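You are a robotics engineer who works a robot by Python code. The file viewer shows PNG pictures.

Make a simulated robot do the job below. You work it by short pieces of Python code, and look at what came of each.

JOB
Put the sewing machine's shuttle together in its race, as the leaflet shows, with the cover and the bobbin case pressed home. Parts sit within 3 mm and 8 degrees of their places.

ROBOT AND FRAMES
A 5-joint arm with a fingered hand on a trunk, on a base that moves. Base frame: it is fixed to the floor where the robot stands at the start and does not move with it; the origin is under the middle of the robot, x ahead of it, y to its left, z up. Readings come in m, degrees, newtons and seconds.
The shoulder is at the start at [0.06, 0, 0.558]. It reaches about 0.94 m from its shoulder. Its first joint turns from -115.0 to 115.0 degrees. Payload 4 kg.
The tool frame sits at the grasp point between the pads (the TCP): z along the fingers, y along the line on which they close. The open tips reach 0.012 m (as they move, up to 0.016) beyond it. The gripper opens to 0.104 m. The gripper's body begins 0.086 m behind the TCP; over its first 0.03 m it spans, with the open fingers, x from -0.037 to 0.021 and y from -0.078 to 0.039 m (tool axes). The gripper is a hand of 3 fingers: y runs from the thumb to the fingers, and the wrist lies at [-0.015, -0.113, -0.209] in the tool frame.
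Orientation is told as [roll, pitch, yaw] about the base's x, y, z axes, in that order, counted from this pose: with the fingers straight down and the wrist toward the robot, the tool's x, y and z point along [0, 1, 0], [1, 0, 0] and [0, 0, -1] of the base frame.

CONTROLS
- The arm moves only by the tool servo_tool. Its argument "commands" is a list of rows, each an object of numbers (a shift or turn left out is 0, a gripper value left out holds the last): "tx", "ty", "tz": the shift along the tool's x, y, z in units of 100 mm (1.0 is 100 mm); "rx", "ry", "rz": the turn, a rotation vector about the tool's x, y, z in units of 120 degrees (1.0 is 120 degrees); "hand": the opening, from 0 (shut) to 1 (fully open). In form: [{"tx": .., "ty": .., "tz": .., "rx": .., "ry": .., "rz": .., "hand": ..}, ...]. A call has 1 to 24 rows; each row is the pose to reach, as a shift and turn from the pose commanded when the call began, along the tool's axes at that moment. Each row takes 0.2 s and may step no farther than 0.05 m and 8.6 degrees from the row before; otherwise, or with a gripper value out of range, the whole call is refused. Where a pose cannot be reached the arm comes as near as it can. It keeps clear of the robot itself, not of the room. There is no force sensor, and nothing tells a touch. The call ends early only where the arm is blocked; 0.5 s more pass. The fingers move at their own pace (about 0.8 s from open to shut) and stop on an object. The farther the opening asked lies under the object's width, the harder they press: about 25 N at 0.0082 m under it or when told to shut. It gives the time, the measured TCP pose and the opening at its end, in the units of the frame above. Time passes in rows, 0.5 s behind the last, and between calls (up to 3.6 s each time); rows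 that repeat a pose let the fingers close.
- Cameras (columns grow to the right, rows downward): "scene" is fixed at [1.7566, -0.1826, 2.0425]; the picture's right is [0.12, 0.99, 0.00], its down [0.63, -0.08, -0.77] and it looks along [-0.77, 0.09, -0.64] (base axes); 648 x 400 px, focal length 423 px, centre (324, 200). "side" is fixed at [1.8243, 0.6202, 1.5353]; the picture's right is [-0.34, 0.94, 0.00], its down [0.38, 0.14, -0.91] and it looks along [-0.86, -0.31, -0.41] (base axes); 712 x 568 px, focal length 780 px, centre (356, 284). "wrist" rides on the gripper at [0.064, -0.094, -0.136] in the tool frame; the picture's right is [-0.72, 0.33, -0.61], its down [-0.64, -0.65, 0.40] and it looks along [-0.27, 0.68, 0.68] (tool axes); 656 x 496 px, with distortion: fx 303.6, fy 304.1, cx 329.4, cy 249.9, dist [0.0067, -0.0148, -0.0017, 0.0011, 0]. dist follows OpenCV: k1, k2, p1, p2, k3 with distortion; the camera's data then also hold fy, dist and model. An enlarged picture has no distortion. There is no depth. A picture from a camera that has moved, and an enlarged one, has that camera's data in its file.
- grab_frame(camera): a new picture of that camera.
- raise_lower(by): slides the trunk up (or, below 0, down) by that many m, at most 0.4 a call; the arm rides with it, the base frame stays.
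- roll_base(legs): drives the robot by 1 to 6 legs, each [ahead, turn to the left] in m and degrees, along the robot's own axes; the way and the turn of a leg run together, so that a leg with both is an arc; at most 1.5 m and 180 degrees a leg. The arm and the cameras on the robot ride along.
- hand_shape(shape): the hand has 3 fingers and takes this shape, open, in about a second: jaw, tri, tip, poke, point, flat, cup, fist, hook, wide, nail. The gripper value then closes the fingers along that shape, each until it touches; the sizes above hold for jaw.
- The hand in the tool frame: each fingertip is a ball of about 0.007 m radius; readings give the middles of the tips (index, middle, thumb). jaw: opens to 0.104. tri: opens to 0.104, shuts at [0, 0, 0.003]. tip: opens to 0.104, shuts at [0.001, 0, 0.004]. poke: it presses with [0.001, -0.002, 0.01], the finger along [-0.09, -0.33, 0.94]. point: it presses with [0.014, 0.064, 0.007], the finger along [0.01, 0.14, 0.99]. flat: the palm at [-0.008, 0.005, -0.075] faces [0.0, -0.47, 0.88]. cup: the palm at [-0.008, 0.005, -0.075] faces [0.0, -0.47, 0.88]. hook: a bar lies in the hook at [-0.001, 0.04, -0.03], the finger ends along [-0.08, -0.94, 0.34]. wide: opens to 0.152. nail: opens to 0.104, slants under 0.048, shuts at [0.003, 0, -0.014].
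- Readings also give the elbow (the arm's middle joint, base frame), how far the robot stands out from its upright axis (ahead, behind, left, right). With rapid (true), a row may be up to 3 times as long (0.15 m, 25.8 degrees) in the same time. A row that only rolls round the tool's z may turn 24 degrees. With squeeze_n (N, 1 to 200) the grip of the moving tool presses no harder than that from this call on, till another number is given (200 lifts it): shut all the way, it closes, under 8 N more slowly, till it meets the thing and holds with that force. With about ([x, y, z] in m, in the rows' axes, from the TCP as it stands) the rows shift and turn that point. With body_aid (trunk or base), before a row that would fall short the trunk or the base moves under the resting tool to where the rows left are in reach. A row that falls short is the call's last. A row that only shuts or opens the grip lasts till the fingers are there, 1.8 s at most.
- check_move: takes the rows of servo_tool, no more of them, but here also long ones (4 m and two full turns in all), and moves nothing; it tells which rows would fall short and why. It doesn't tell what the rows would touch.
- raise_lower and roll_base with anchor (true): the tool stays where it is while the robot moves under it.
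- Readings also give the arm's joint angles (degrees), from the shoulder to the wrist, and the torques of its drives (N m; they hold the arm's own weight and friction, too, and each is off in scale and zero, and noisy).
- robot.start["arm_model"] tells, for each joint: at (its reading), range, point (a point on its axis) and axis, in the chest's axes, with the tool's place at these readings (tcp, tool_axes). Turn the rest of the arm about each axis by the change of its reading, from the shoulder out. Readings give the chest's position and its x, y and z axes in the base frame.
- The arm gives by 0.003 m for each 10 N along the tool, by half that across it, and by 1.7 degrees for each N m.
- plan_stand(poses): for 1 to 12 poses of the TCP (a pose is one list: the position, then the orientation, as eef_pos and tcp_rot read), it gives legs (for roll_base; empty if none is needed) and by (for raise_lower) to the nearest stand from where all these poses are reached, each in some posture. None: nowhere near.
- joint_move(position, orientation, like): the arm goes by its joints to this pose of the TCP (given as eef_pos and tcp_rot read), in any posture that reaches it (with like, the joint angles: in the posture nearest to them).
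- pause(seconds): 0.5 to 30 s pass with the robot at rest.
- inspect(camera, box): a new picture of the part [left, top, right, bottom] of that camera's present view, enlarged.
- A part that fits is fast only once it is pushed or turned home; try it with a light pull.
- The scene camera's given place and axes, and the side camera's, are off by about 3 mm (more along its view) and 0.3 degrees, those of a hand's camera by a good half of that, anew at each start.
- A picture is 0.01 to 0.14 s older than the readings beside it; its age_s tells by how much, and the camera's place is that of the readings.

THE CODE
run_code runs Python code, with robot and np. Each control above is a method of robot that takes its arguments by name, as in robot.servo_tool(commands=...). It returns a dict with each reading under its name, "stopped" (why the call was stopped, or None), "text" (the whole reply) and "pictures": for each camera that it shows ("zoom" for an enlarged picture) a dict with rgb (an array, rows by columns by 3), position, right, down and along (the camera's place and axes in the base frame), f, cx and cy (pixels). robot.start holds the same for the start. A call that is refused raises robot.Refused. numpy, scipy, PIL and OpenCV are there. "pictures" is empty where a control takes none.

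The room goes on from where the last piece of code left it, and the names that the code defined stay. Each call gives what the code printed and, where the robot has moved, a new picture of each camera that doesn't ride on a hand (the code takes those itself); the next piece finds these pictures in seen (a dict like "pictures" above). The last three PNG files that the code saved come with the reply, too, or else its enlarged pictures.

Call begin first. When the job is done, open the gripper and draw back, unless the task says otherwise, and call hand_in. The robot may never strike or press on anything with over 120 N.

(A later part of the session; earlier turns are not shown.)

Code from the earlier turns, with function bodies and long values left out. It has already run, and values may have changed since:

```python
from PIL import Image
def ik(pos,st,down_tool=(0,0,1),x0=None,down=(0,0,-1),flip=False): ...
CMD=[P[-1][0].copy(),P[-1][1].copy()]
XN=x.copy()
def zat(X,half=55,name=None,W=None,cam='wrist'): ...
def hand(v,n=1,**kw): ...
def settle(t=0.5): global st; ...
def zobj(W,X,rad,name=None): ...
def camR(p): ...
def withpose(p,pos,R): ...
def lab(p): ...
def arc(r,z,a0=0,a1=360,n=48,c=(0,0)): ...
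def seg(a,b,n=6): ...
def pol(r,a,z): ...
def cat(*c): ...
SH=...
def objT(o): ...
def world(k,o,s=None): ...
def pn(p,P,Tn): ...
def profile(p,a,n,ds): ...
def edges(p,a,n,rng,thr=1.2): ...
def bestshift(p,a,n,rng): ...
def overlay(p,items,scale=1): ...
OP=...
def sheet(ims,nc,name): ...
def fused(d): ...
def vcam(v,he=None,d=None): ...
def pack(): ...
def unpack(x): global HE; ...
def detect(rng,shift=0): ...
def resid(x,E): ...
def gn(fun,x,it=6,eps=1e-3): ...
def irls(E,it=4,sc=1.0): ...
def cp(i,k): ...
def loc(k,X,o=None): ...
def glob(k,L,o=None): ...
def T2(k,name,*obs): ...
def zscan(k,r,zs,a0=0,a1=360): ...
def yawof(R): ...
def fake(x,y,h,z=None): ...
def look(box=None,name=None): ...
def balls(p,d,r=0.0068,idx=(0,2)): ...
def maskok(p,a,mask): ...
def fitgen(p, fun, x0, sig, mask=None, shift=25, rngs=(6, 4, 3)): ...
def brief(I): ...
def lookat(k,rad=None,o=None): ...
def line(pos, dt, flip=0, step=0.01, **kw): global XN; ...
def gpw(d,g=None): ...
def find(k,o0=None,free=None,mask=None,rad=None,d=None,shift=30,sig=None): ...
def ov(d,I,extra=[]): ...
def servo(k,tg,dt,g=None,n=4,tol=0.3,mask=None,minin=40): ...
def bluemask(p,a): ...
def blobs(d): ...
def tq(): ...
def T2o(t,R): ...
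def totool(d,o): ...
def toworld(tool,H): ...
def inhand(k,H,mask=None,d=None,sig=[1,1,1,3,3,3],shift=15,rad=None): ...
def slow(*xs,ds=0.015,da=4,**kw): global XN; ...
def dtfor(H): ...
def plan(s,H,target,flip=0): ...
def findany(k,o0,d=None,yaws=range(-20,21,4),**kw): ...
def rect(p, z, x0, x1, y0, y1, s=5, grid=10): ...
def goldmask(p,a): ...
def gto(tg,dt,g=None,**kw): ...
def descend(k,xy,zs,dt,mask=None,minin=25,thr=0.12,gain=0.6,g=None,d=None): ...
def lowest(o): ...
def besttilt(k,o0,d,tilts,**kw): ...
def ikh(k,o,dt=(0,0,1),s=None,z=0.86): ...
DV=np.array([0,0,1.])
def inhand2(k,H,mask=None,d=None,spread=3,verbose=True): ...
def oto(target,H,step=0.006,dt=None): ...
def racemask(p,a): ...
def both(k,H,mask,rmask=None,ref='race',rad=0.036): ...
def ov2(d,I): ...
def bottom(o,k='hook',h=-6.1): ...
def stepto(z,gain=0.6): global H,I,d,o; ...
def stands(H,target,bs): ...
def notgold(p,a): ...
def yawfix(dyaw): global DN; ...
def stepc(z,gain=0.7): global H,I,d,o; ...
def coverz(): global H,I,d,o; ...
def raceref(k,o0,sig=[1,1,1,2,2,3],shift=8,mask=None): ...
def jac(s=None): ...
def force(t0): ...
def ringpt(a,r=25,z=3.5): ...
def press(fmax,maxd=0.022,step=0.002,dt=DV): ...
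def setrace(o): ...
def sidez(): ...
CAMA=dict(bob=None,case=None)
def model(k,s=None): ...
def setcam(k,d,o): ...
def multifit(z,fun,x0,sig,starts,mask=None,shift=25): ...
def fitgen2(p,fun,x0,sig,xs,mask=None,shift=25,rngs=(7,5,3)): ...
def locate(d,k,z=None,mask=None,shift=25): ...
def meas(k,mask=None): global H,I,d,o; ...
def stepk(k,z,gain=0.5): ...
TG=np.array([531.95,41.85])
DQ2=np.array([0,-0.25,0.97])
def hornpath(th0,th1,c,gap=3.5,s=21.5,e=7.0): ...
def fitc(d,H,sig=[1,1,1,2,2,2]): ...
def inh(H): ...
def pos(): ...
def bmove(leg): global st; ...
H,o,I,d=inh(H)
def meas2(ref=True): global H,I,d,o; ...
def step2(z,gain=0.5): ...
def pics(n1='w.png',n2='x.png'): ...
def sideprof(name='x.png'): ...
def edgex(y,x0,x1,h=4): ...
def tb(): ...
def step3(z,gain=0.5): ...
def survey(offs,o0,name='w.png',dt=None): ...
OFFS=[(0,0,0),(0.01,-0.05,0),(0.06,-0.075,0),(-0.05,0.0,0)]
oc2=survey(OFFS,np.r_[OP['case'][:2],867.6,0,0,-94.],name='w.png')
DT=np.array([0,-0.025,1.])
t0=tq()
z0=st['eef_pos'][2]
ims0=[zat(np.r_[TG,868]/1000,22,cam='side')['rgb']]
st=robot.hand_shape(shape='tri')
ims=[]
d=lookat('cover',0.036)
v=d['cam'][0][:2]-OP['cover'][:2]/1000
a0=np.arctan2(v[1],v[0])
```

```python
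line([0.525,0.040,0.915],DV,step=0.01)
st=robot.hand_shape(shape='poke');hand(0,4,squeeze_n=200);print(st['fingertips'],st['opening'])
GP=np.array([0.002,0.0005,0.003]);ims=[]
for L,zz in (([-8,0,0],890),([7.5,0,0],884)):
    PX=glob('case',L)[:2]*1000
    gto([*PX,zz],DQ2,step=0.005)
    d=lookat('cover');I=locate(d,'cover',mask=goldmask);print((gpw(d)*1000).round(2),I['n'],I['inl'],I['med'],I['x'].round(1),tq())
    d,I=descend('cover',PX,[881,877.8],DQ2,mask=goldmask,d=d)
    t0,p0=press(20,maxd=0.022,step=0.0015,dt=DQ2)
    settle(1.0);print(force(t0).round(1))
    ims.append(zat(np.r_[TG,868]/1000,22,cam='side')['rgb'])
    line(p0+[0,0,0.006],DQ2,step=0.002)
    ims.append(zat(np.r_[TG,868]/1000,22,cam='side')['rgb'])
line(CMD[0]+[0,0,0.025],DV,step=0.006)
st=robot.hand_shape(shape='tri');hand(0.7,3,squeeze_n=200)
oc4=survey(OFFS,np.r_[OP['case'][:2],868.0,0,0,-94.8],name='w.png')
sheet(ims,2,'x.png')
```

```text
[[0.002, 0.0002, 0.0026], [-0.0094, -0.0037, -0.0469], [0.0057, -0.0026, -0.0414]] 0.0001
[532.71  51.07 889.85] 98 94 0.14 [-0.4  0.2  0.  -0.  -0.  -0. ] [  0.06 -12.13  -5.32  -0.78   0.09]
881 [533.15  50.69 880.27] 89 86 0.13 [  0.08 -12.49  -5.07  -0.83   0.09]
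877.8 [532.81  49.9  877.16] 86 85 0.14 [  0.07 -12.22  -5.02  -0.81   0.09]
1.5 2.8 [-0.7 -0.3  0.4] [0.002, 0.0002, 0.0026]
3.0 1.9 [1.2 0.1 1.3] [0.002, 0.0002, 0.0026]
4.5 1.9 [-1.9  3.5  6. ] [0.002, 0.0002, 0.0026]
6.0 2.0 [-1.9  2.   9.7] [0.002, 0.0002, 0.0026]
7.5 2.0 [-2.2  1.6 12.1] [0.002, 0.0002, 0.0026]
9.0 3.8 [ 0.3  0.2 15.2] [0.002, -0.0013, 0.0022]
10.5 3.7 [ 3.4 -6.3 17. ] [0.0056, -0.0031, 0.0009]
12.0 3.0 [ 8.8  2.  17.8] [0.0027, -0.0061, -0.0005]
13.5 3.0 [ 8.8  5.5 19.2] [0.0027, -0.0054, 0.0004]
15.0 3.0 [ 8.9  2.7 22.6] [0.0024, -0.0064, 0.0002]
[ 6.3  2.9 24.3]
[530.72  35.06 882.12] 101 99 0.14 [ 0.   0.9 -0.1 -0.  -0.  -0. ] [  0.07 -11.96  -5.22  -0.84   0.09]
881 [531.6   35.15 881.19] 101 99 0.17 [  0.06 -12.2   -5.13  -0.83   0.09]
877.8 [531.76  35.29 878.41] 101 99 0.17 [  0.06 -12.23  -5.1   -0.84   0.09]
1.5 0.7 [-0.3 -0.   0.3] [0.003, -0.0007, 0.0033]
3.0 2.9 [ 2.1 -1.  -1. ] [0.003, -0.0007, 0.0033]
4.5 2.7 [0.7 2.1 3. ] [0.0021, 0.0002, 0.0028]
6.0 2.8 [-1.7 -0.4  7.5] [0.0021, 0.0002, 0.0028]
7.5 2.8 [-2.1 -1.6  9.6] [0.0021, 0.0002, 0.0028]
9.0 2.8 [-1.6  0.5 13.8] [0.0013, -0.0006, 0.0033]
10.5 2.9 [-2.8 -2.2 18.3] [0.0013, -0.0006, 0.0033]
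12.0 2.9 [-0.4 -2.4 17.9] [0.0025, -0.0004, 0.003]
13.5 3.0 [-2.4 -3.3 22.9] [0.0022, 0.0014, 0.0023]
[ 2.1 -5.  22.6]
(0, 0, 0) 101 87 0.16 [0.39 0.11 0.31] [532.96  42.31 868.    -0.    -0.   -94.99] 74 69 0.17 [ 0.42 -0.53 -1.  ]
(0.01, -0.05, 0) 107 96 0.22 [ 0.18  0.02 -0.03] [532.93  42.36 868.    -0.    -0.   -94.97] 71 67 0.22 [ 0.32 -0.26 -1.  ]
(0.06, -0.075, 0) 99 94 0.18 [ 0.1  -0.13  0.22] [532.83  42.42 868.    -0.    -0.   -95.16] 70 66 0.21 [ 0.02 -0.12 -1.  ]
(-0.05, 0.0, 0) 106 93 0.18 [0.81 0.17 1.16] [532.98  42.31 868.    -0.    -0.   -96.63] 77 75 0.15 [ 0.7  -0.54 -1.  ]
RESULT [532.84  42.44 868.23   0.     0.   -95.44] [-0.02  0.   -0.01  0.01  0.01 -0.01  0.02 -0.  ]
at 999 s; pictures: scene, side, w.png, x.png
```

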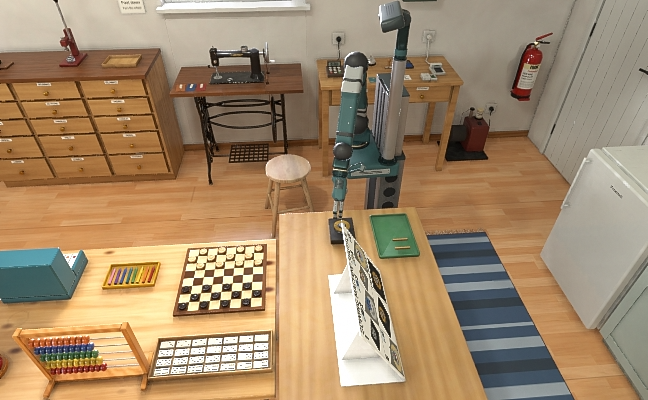

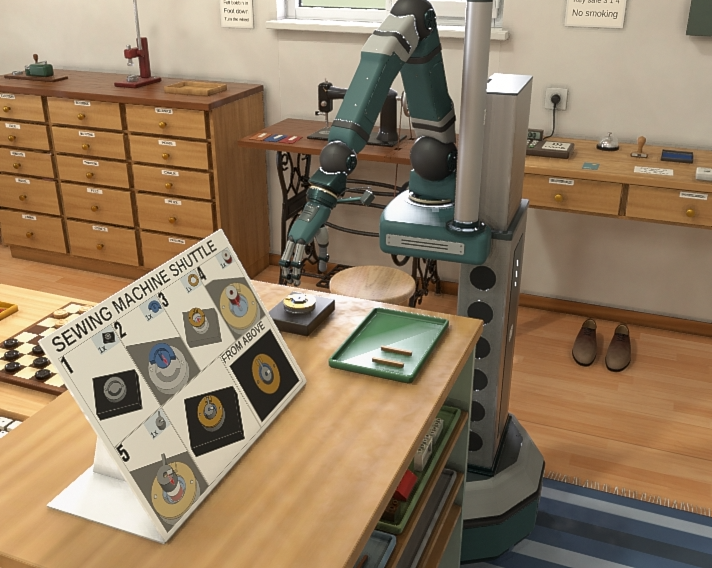

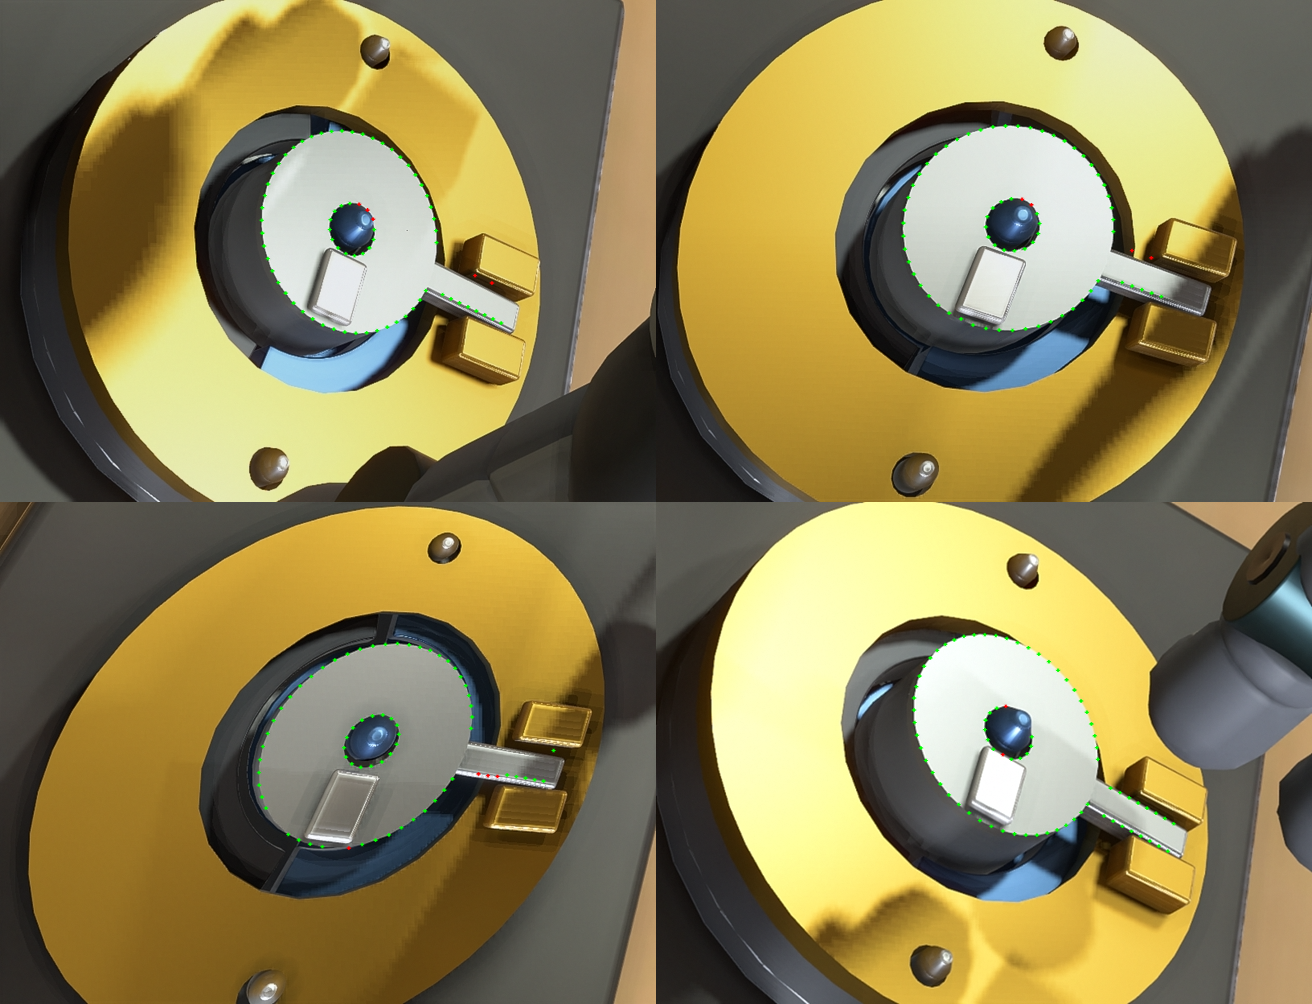

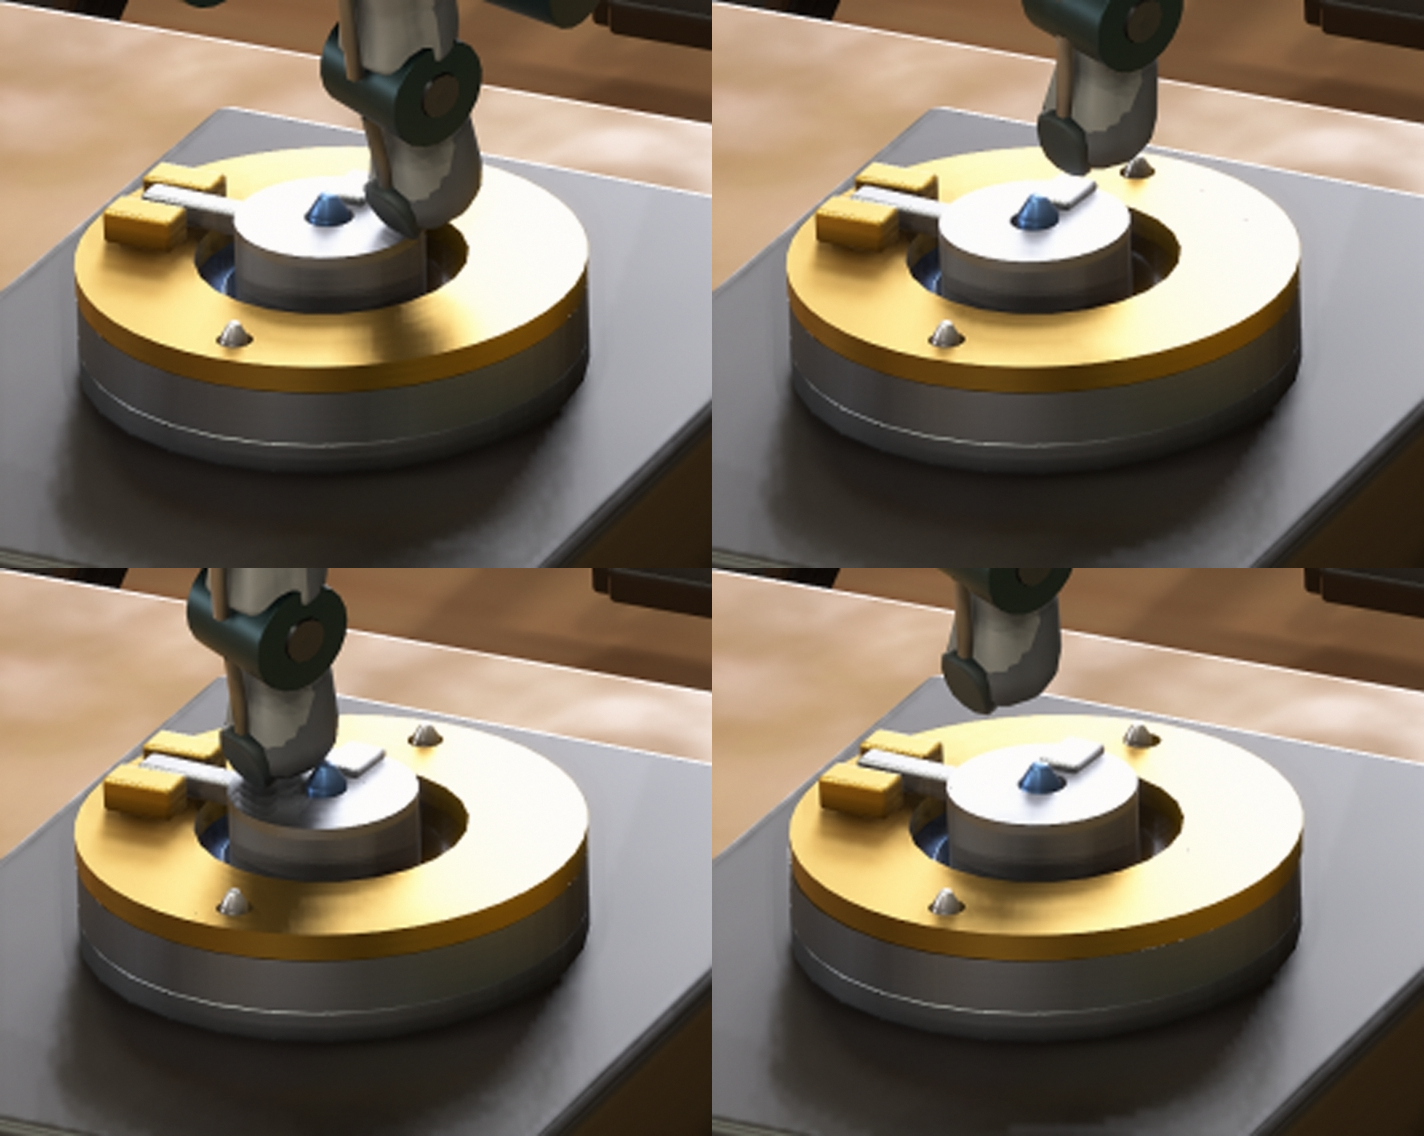

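```python
def overhead(name='w.png'):
    ims=[]
    for L,rad in (([0,26.52,0],0.006),([0,-26.52,0],0.006),([4,0,0],0.03)):
        P=glob('cover',L);p=P+[0,0,0.03]
        for _ in range(3):
            x,R,e=ik(p,st,DV,x0=XN);c=R@np.array([0.064,-0.094,-0.136]);p=np.r_[P[:2]-c[:2],0.895]
        line(np.r_[CMD[0][:2],max(0.905,CMD[0][2])],DV,step=0.012);line(p+[0,0,0.01],DV,step=0.012);line(p,DV,step=0.01)
        d=look();z=zobj(d['Wc'],P,rad);ims.append(np.asarray(z['rgb']))
    line(p+[0,0,0.015],DV,step=0.01)
    ims.append(np.asarray(zat(np.r_[TG,868]/1000,22,cam='side')['rgb'])[30:532,20:676])
    sheet(ims,2,name)
overhead()
```

```text
at 1011 s; pictures: scene, side, w.png
```

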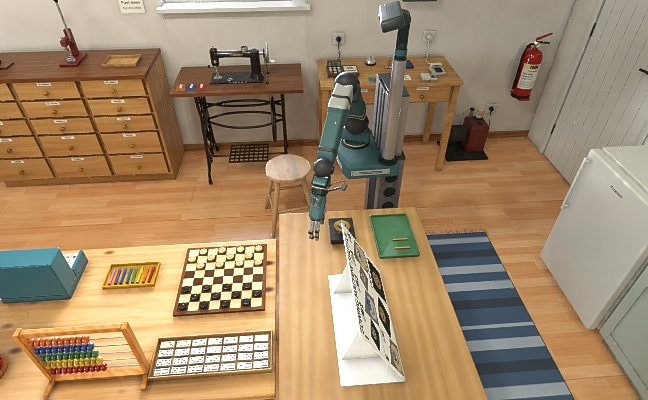

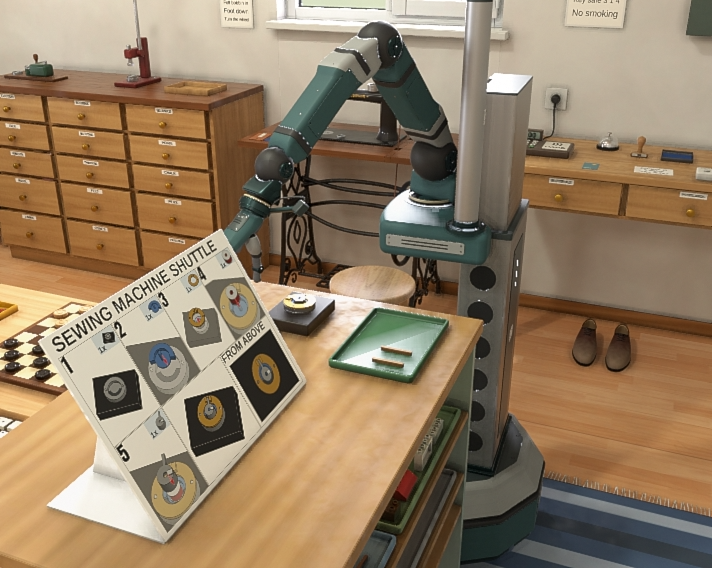

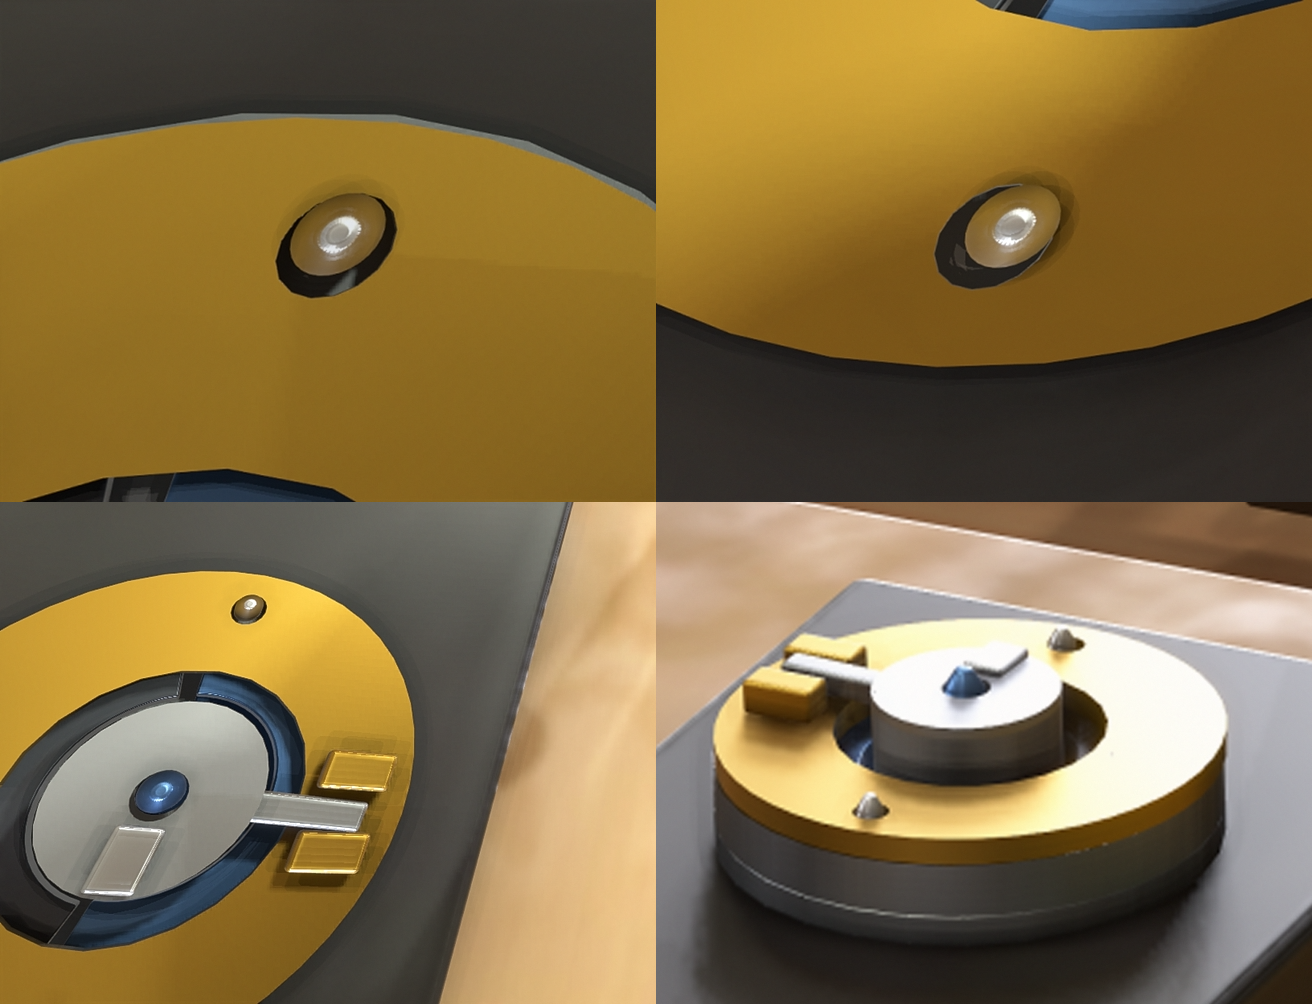

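```python
COV0=OP['cover'].copy();CASE0=oc2.copy()
OP['cover']=np.array([531.88,42.8,862.5,0,0,-94.0])
OP['case']=np.r_[CASE0[:5],-96.8]
line([0.531,0.043,0.91],DV,step=0.012)
st=robot.hand_shape(shape='nail');hand(0.29,4,squeeze_n=200);print(st['fingertips'],st['opening'])
GP=np.array([0.0017,0.0,-0.0143]);DN=np.array([0,-0.025,1.])
CX=OP['case'][:2]
gto([*CX,890],DN,step=0.006)
yawfix(-1.7);gto([*CX,888],DN,step=0.006);print(DN,st['tcp_rot'])
d=lookat('cover');I=locate(d,'cover',mask=goldmask);print((gpw(d)*1000).round(2),I['n'],I['inl'],I['med'],I['x'].round(1),tq())
d,I=descend('cover',CX,[879,874.5,872.5,871.2],DN,mask=goldmask,d=d)
Image.fromarray(ov(d,I)).save('w.png')
z=zat(np.r_[TG,868]/1000,22,'x.png',cam='side')
```

```text
[[0.0025, 0.0218, -0.0134], [-0.0086, -0.0038, -0.0472], [0.0004, -0.0227, -0.015]] 0.0302
[-0.0217 -0.025   0.9998] [1.0, -1.3, -19.2]
[531.34  42.25 885.42] 81 77 0.18 [ 0.1  0.9  0.6 -0.  -0.  -0. ] [  0.01 -13.34  -5.61  -0.68   0.06]
879 [531.96  43.02 879.71] 69 63 0.2 [  0.14 -13.53  -5.6   -0.63   0.07]
874.5 [531.78  42.92 873.58] 56 53 0.18 [  0.06 -13.61  -5.47  -0.67   0.08]
872.5 [532.1   42.79 872.8 ] 62 54 0.18 [  0.03 -13.45  -5.41  -0.67   0.07]
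871.2 [532.25  42.73 871.6 ] 60 53 0.19 [  0.06 -13.51  -5.4   -0.68   0.09]
at 1024 s; pictures: scene, side, w.png, x.png
```

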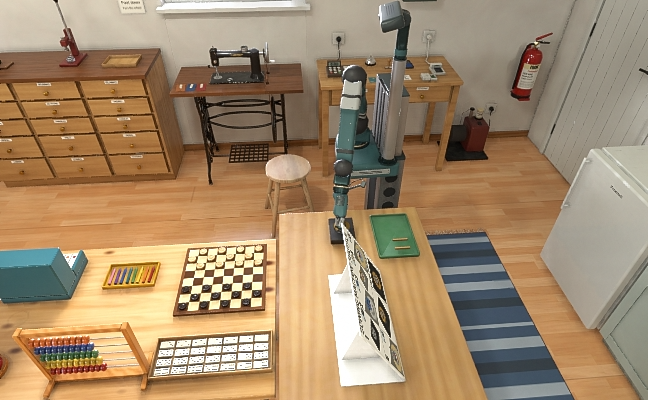

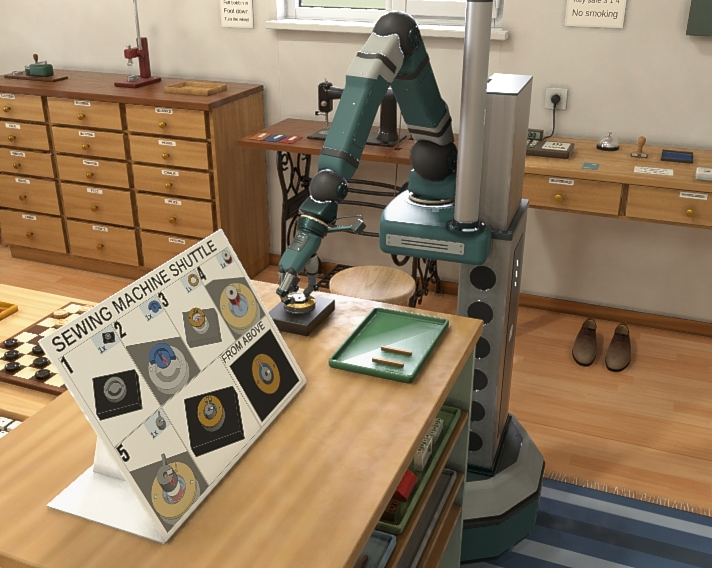

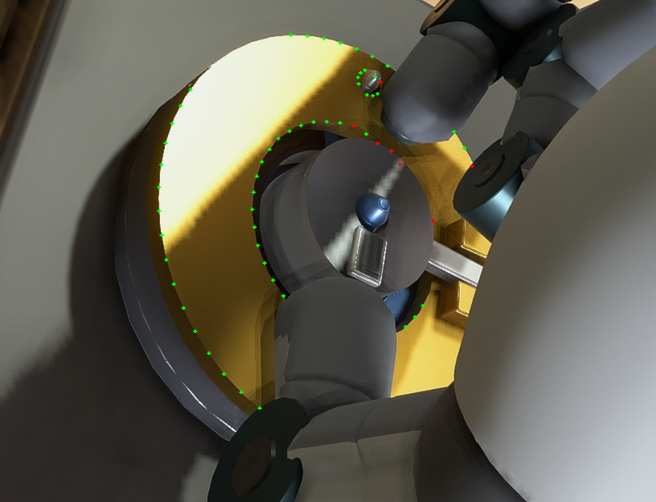

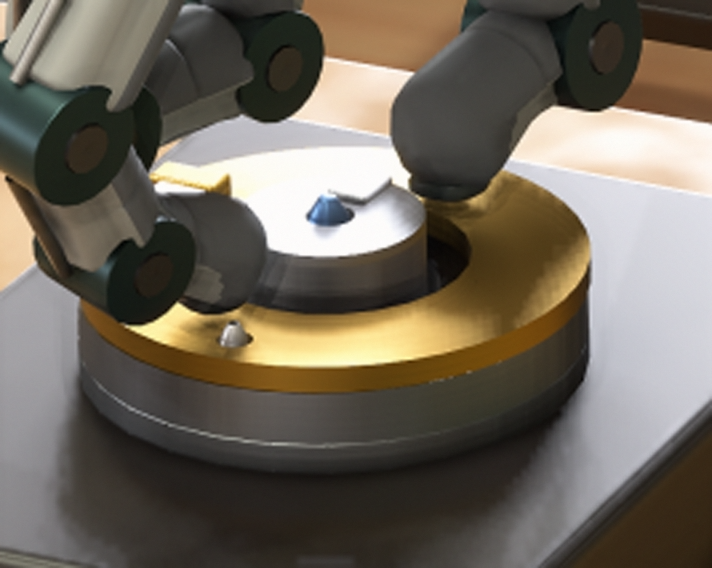

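```python
def caseq(o0=None,sig=[1,1,1,1.5,1.5,3]):
    global o,I,d
    o0=OP['case'] if o0 is None else o0
    d=lookat('cover',0.036);I2=locate(d,'cover',mask=goldmask,shift=15)
    z=zobj(d['Wc'],np.r_[TG,866]/1000,0.027);lab(z);d['z']=withpose(z,*d['cam']);CAMA['case']=None
    o,I,d=find('case',o0,d=d,sig=sig,shift=12);print('   case',o.round(2),I['n'],I['inl'],I['med'],'gp',(gpw(d)*1000).round(1),'ref',I2['inl']);return o
caseq()
t0=tq()
line(CMD[0]+[0,0,-0.0007],DN);print(force(t0).round(1),tq())
hand(0,4,squeeze_n=4);print(st['opening'],st['fingertips'],force(t0).round(1),tq())
caseq()
ims=[zat(np.r_[TG,868]/1000,22,cam='side')['rgb']]
z0=st['eef_pos'][2];fmin=0
for i in range(9):
    line(CMD[0]+[0,0,0.0008],DN);F=force(t0);print(i,round((st['eef_pos'][2]-z0)*1000,1),F.round(1),(tq()-t0).round(2),st['opening']);fmin=min(fmin,F[2])
    if F[2]<-6 or st['opening']<0.0135 or (st['eef_pos'][2]-z0>0.002 and F[2]>-1):break
ims.append(zat(np.r_[TG,868]/1000,22,cam='side')['rgb'])
sheet(ims,2,'x.png')
caseq();Image.fromarray(ov(d,I)).save('w.png')
```

```text
case [532.35  42.57 868.04   0.15  -0.08 -96.52] 74 70 0.21 gp [532.3  42.7 871.6] ref 52
[-0.9  0.4  1. ] [  0.1  -13.12  -5.71  -0.73   0.07]
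0.0189 [[0.003, 0.0161, -0.0129], [-0.0096, -0.0038, -0.0539], [0.0021, -0.0176, -0.0157]] [ 1.3 -1.1  1.5] [ -0.32 -12.6   -3.87  -0.21   0.06]
   case [532.32  42.64 868.12   0.16  -0.05 -96.47] 61 57 0.29 gp [533.1  42.5 871.7] ref 53
0 0.1 [ 0.1 -1.3  2. ] [-0.61  1.27  0.55  0.38  0.02] 0.0188
1 2.0 [ 2.4 -0.5 -0.8] [ 0.12  0.02  0.86  0.4  -0.03] 0.0183
   case [532.33  42.58 868.08   0.02  -0.   -96.53] 62 57 0.23 gp [532.9  42.5 872.3] ref 53
at 1028 s; pictures: scene, side, x.png, w.png
```

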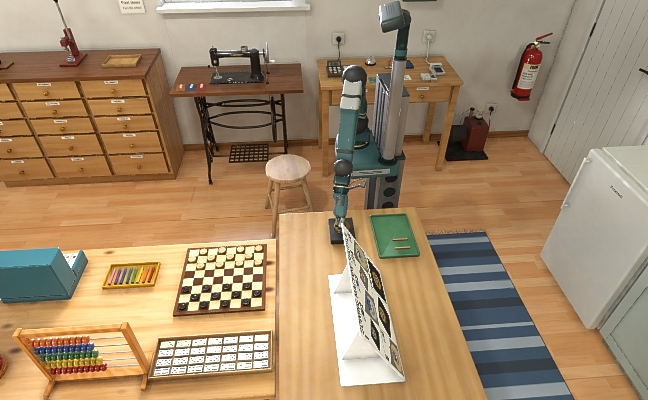

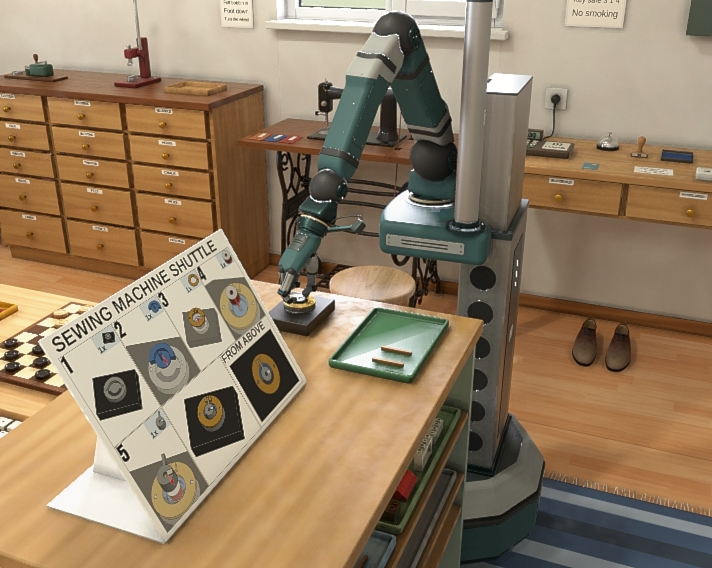

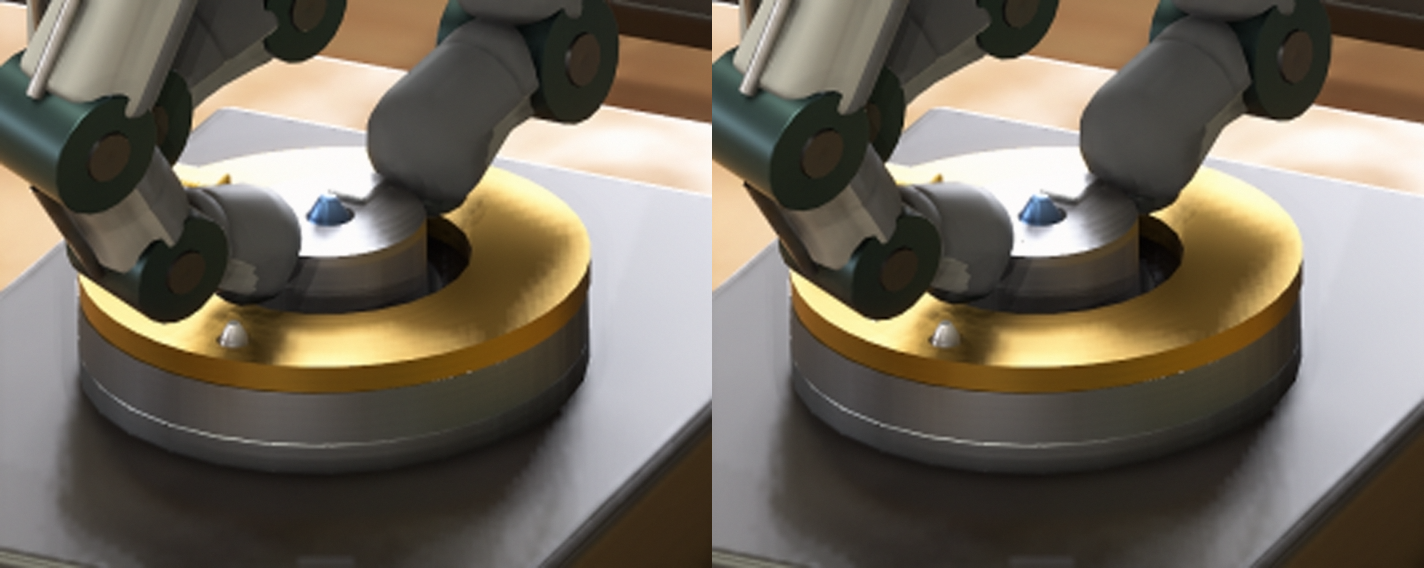

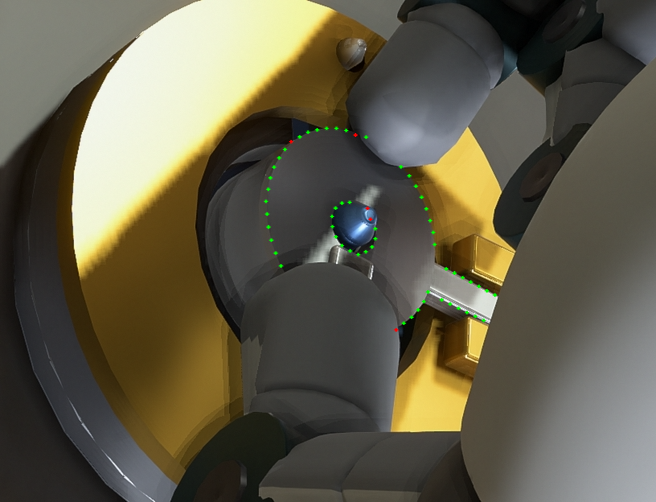

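```python
for i in range(7):
    line(CMD[0]+[0,0,0.0008],DN);F=force(t0);print(i,round((st['eef_pos'][2]-z0)*1000,1),F.round(1),(tq()-t0).round(2),st['opening'])
    oo=caseq(o)
    if np.linalg.norm(oo[:3]-CASE0[:3])>0.4 or F[2]<-6 or st['opening']<0.0135:break
Image.fromarray(ov(d,I)).save('w.png')
z=zat(np.r_[TG,868]/1000,22,'x.png',cam='side')
```

```text
0 2.2 [-0.1 -0.4 -0.8] [-0.22 -0.46 -0.13 -0.11  0.03] 0.018
   case [532.36  42.61 868.1    0.07   0.09 -96.5 ] 63 57 0.26 gp [533.1  42.4 872.6] ref 54
1 2.3 [ 2.3 -0.6 -2.3] [ 0.01 -0.58  0.02  0.27 -0.02] 0.0178
   case [531.69  42.97 868.06  -1.84  -1.69 -95.31] 64 59 0.28 gp [532.4  42.5 874.6] ref 59
at 1030 s; pictures: scene, side, w.png, x.png
```

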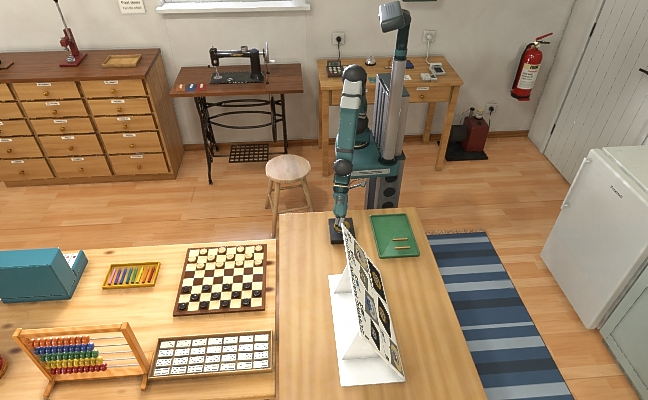

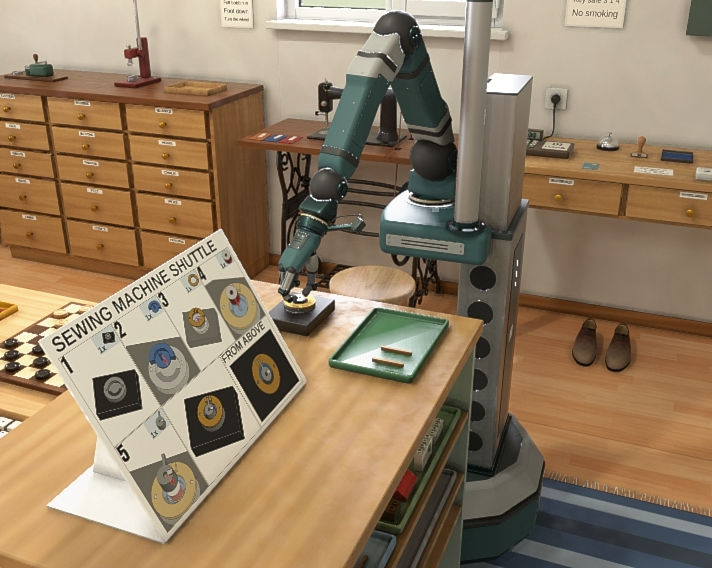

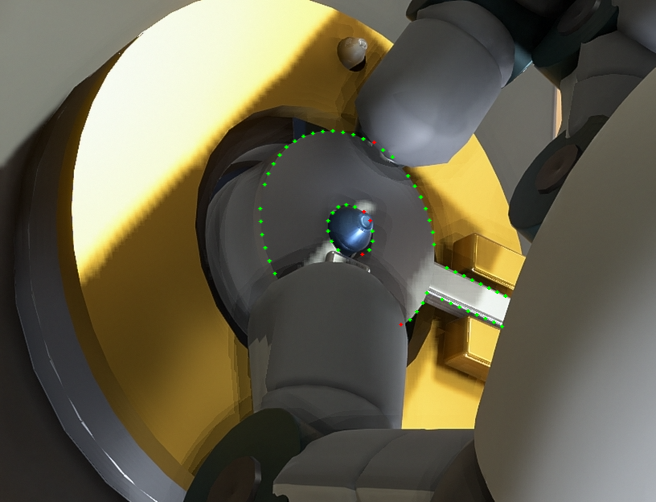

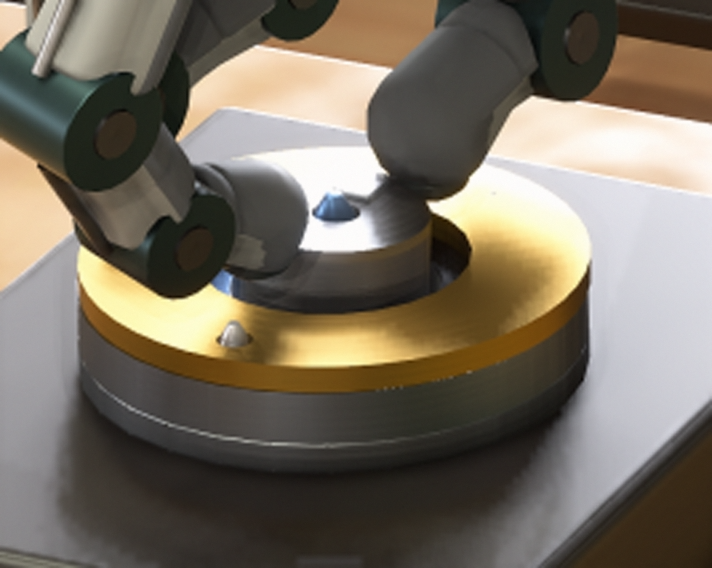

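```python
hand(0.29,3);print(st['opening'])
line(CMD[0]+[0,0,0.004],DN,step=0.002)
oo=caseq(np.r_[CASE0[:2],867.7,0,0,-95.3],sig=[1,1,.3,.3,.3,3]);print(loc('cover',glob('case',[25,0,-3],oo),COV0).round(2))
Image.fromarray(ov(d,I)).save('w.png')
z=zat(np.r_[TG,868]/1000,22,'x.png',cam='side')
```

```text
0.0299
   case [531.75  42.96 867.67   0.03  -0.01 -95.52] 66 55 0.18 gp [533.2  42.3 877.5] ref 63
[24.69 -1.57  2.  ]
at 1033 s; pictures: scene, side, w.png, x.png
```

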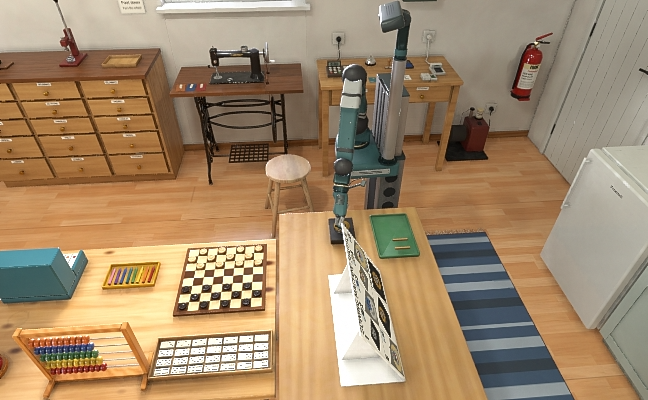

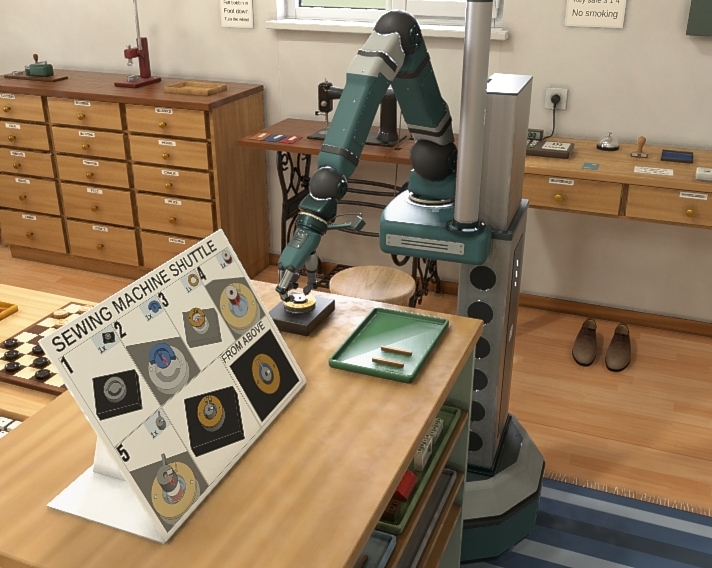

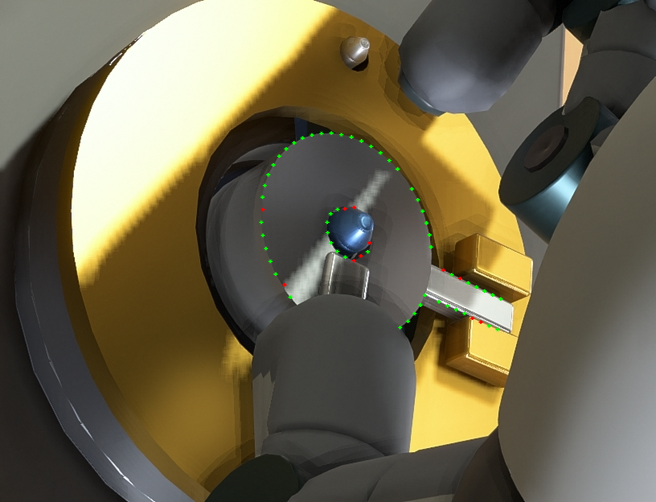

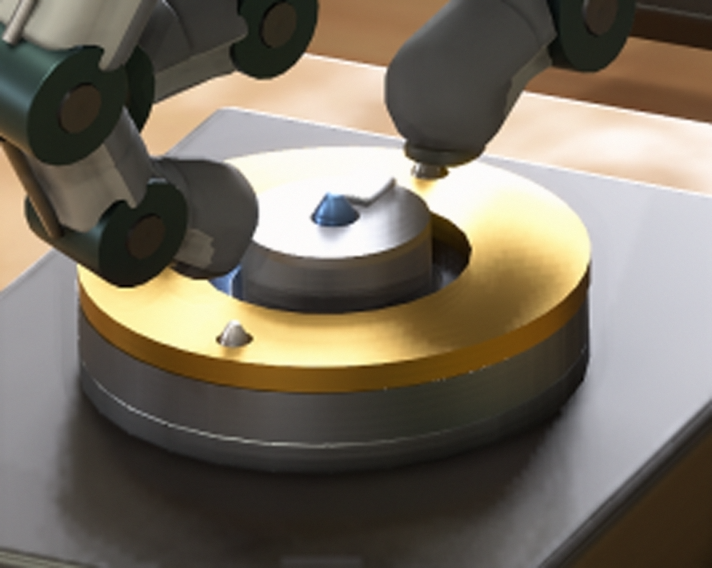

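```python
OP['case']=oo.copy()
CX=CASE0[:2]+[-0.3,0.0]
d,I=descend('cover',CX,[873.5,871.8],DN,mask=goldmask,d=d)
t0=tq()
hand(0,4,squeeze_n=2);print(st['opening'],st['fingertips'],force(t0).round(1))
def hornoff(oo): return loc('cover',glob('case',[25,0,-3],oo),COV0)[1].round(2)
oo=caseq(oo,sig=[1,1,.5,1,1,3]);print(hornoff(oo))
def turn(dy):
    g=CMD[0]+CMD[1]@GP;yawfix(dy);gto(g*1000,DN,step=0.001);print('tool',st['tcp_rot'],force(t0).round(1))
for i in range(3):
    e=-93.3-oo[5]
    if abs(e)<0.5:break
    turn(np.clip(e,-1.5,1.5));oo=caseq(oo,sig=[1,1,.5,1,1,3]);print(hornoff(oo))
Image.fromarray(ov(d,I)).save('w.png')
z=zat(np.r_[TG,868]/1000,22,'x.png',cam='side')
```

```text
873.5 [532.48  43.13 873.59] 64 63 0.15 [  0.03 -13.62  -5.46  -0.67   0.07]
871.8 [532.2   42.07 871.76] 63 60 0.16 [  0.07 -13.54  -5.44  -0.67   0.08]
0.018 [[0.0028, 0.0156, -0.0128], [-0.009, -0.0039, -0.051], [0.0024, -0.0192, -0.0149]] [ 1.7 -0.8  2.3]
   case [531.98  42.8  867.77   0.05  -0.19 -94.56] 65 58 0.29 gp [532.8  41.9 872.2] ref 57
-0.9
tool [0.5, -1.3, -18.3] [ 3.  -1.6  0.8]
   case [531.92  42.83 867.85   0.08  -0.21 -94.53] 66 59 0.33 gp [532.5  41.9 872.4] ref 57
-0.95
tool [-0.4, -1.6, -17.2] [ 2.6 -1.1  3. ]
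   case [531.95  42.83 867.8    0.14  -0.22 -94.46] 64 61 0.26 gp [532.6  41.6 871.9] ref 56
-0.9
tool [-1.3, -1.6, -16.1] [ 2.8 -0.9  1.1]
   case [531.93  42.85 867.84   0.09  -0.22 -94.42] 63 61 0.23 gp [532.5  41.6 872.1] ref 54
-0.9
at 1040 s; pictures: scene, side, w.png, x.png
```

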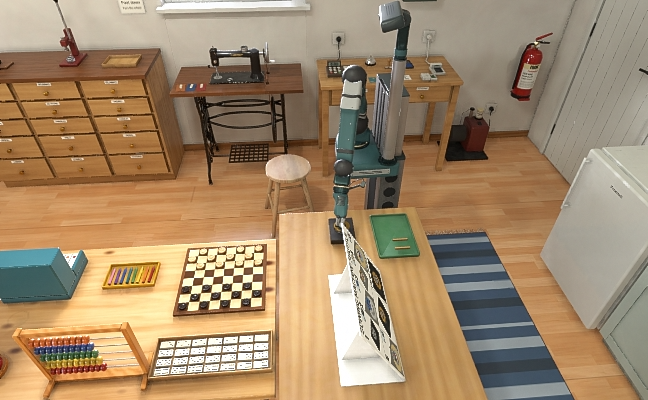

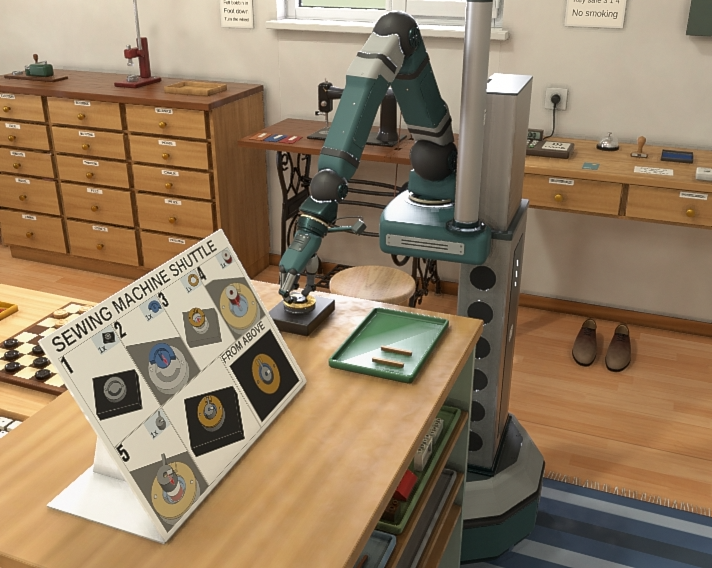

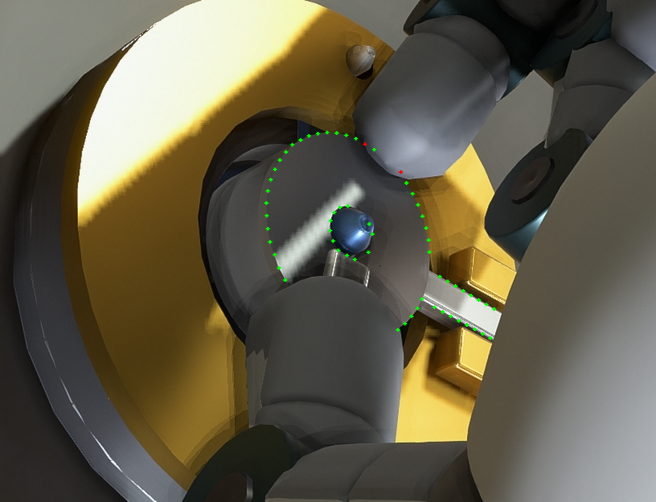

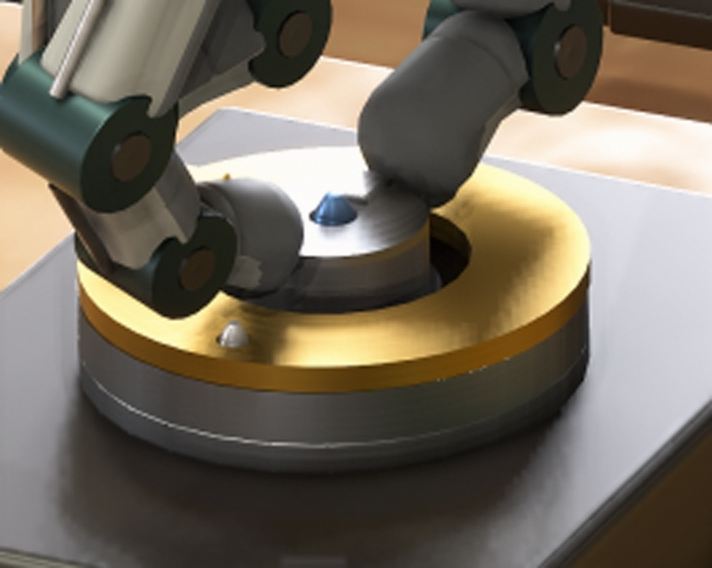

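```python
turn(-1.0)
for i in range(4):
    line(CMD[0]+[0,0,0.0006],DN);print(force(t0).round(1),st['opening']);oo=caseq(oo,sig=[1,1,.5,1,1,3]);print(hornoff(oo))
    if oo[5]>-93.9 or oo[2]>868.3:break
Image.fromarray(ov(d,I)).save('w.png')
z=zat(np.r_[TG,868]/1000,22,'x.png',cam='side')
```

```text
tool [-0.9, -1.5, -16.7] [ 3.4 -3.5  0.1]
[ 1.5 -1.2  1.4] 0.0182
   case [532.18  42.75 867.92   0.13  -0.2  -94.41] 64 57 0.27 gp [532.9  41.8 872.3] ref 51
-0.63
[ 2.6 -1.8  1. ] 0.0182
   case [532.43  42.61 867.95   0.14  -0.13 -94.48] 63 57 0.24 gp [533.2  41.8 872.8] ref 56
-0.42
[ 2.6 -2.9 -0.8] 0.0181
   case [532.41  42.64 868.03   0.18  -0.23 -94.46] 61 57 0.27 gp [533.2  42.3 873.5] ref 53
-0.42
[ 2.1 -0.7  0.2] 0.0177
   case [532.34  42.68 868.06   0.17  -0.1  -94.56] 64 57 0.28 gp [533.1  42.4 874.2] ref 56
-0.54
at 1046 s; pictures: scene, side, w.png, x.png
```

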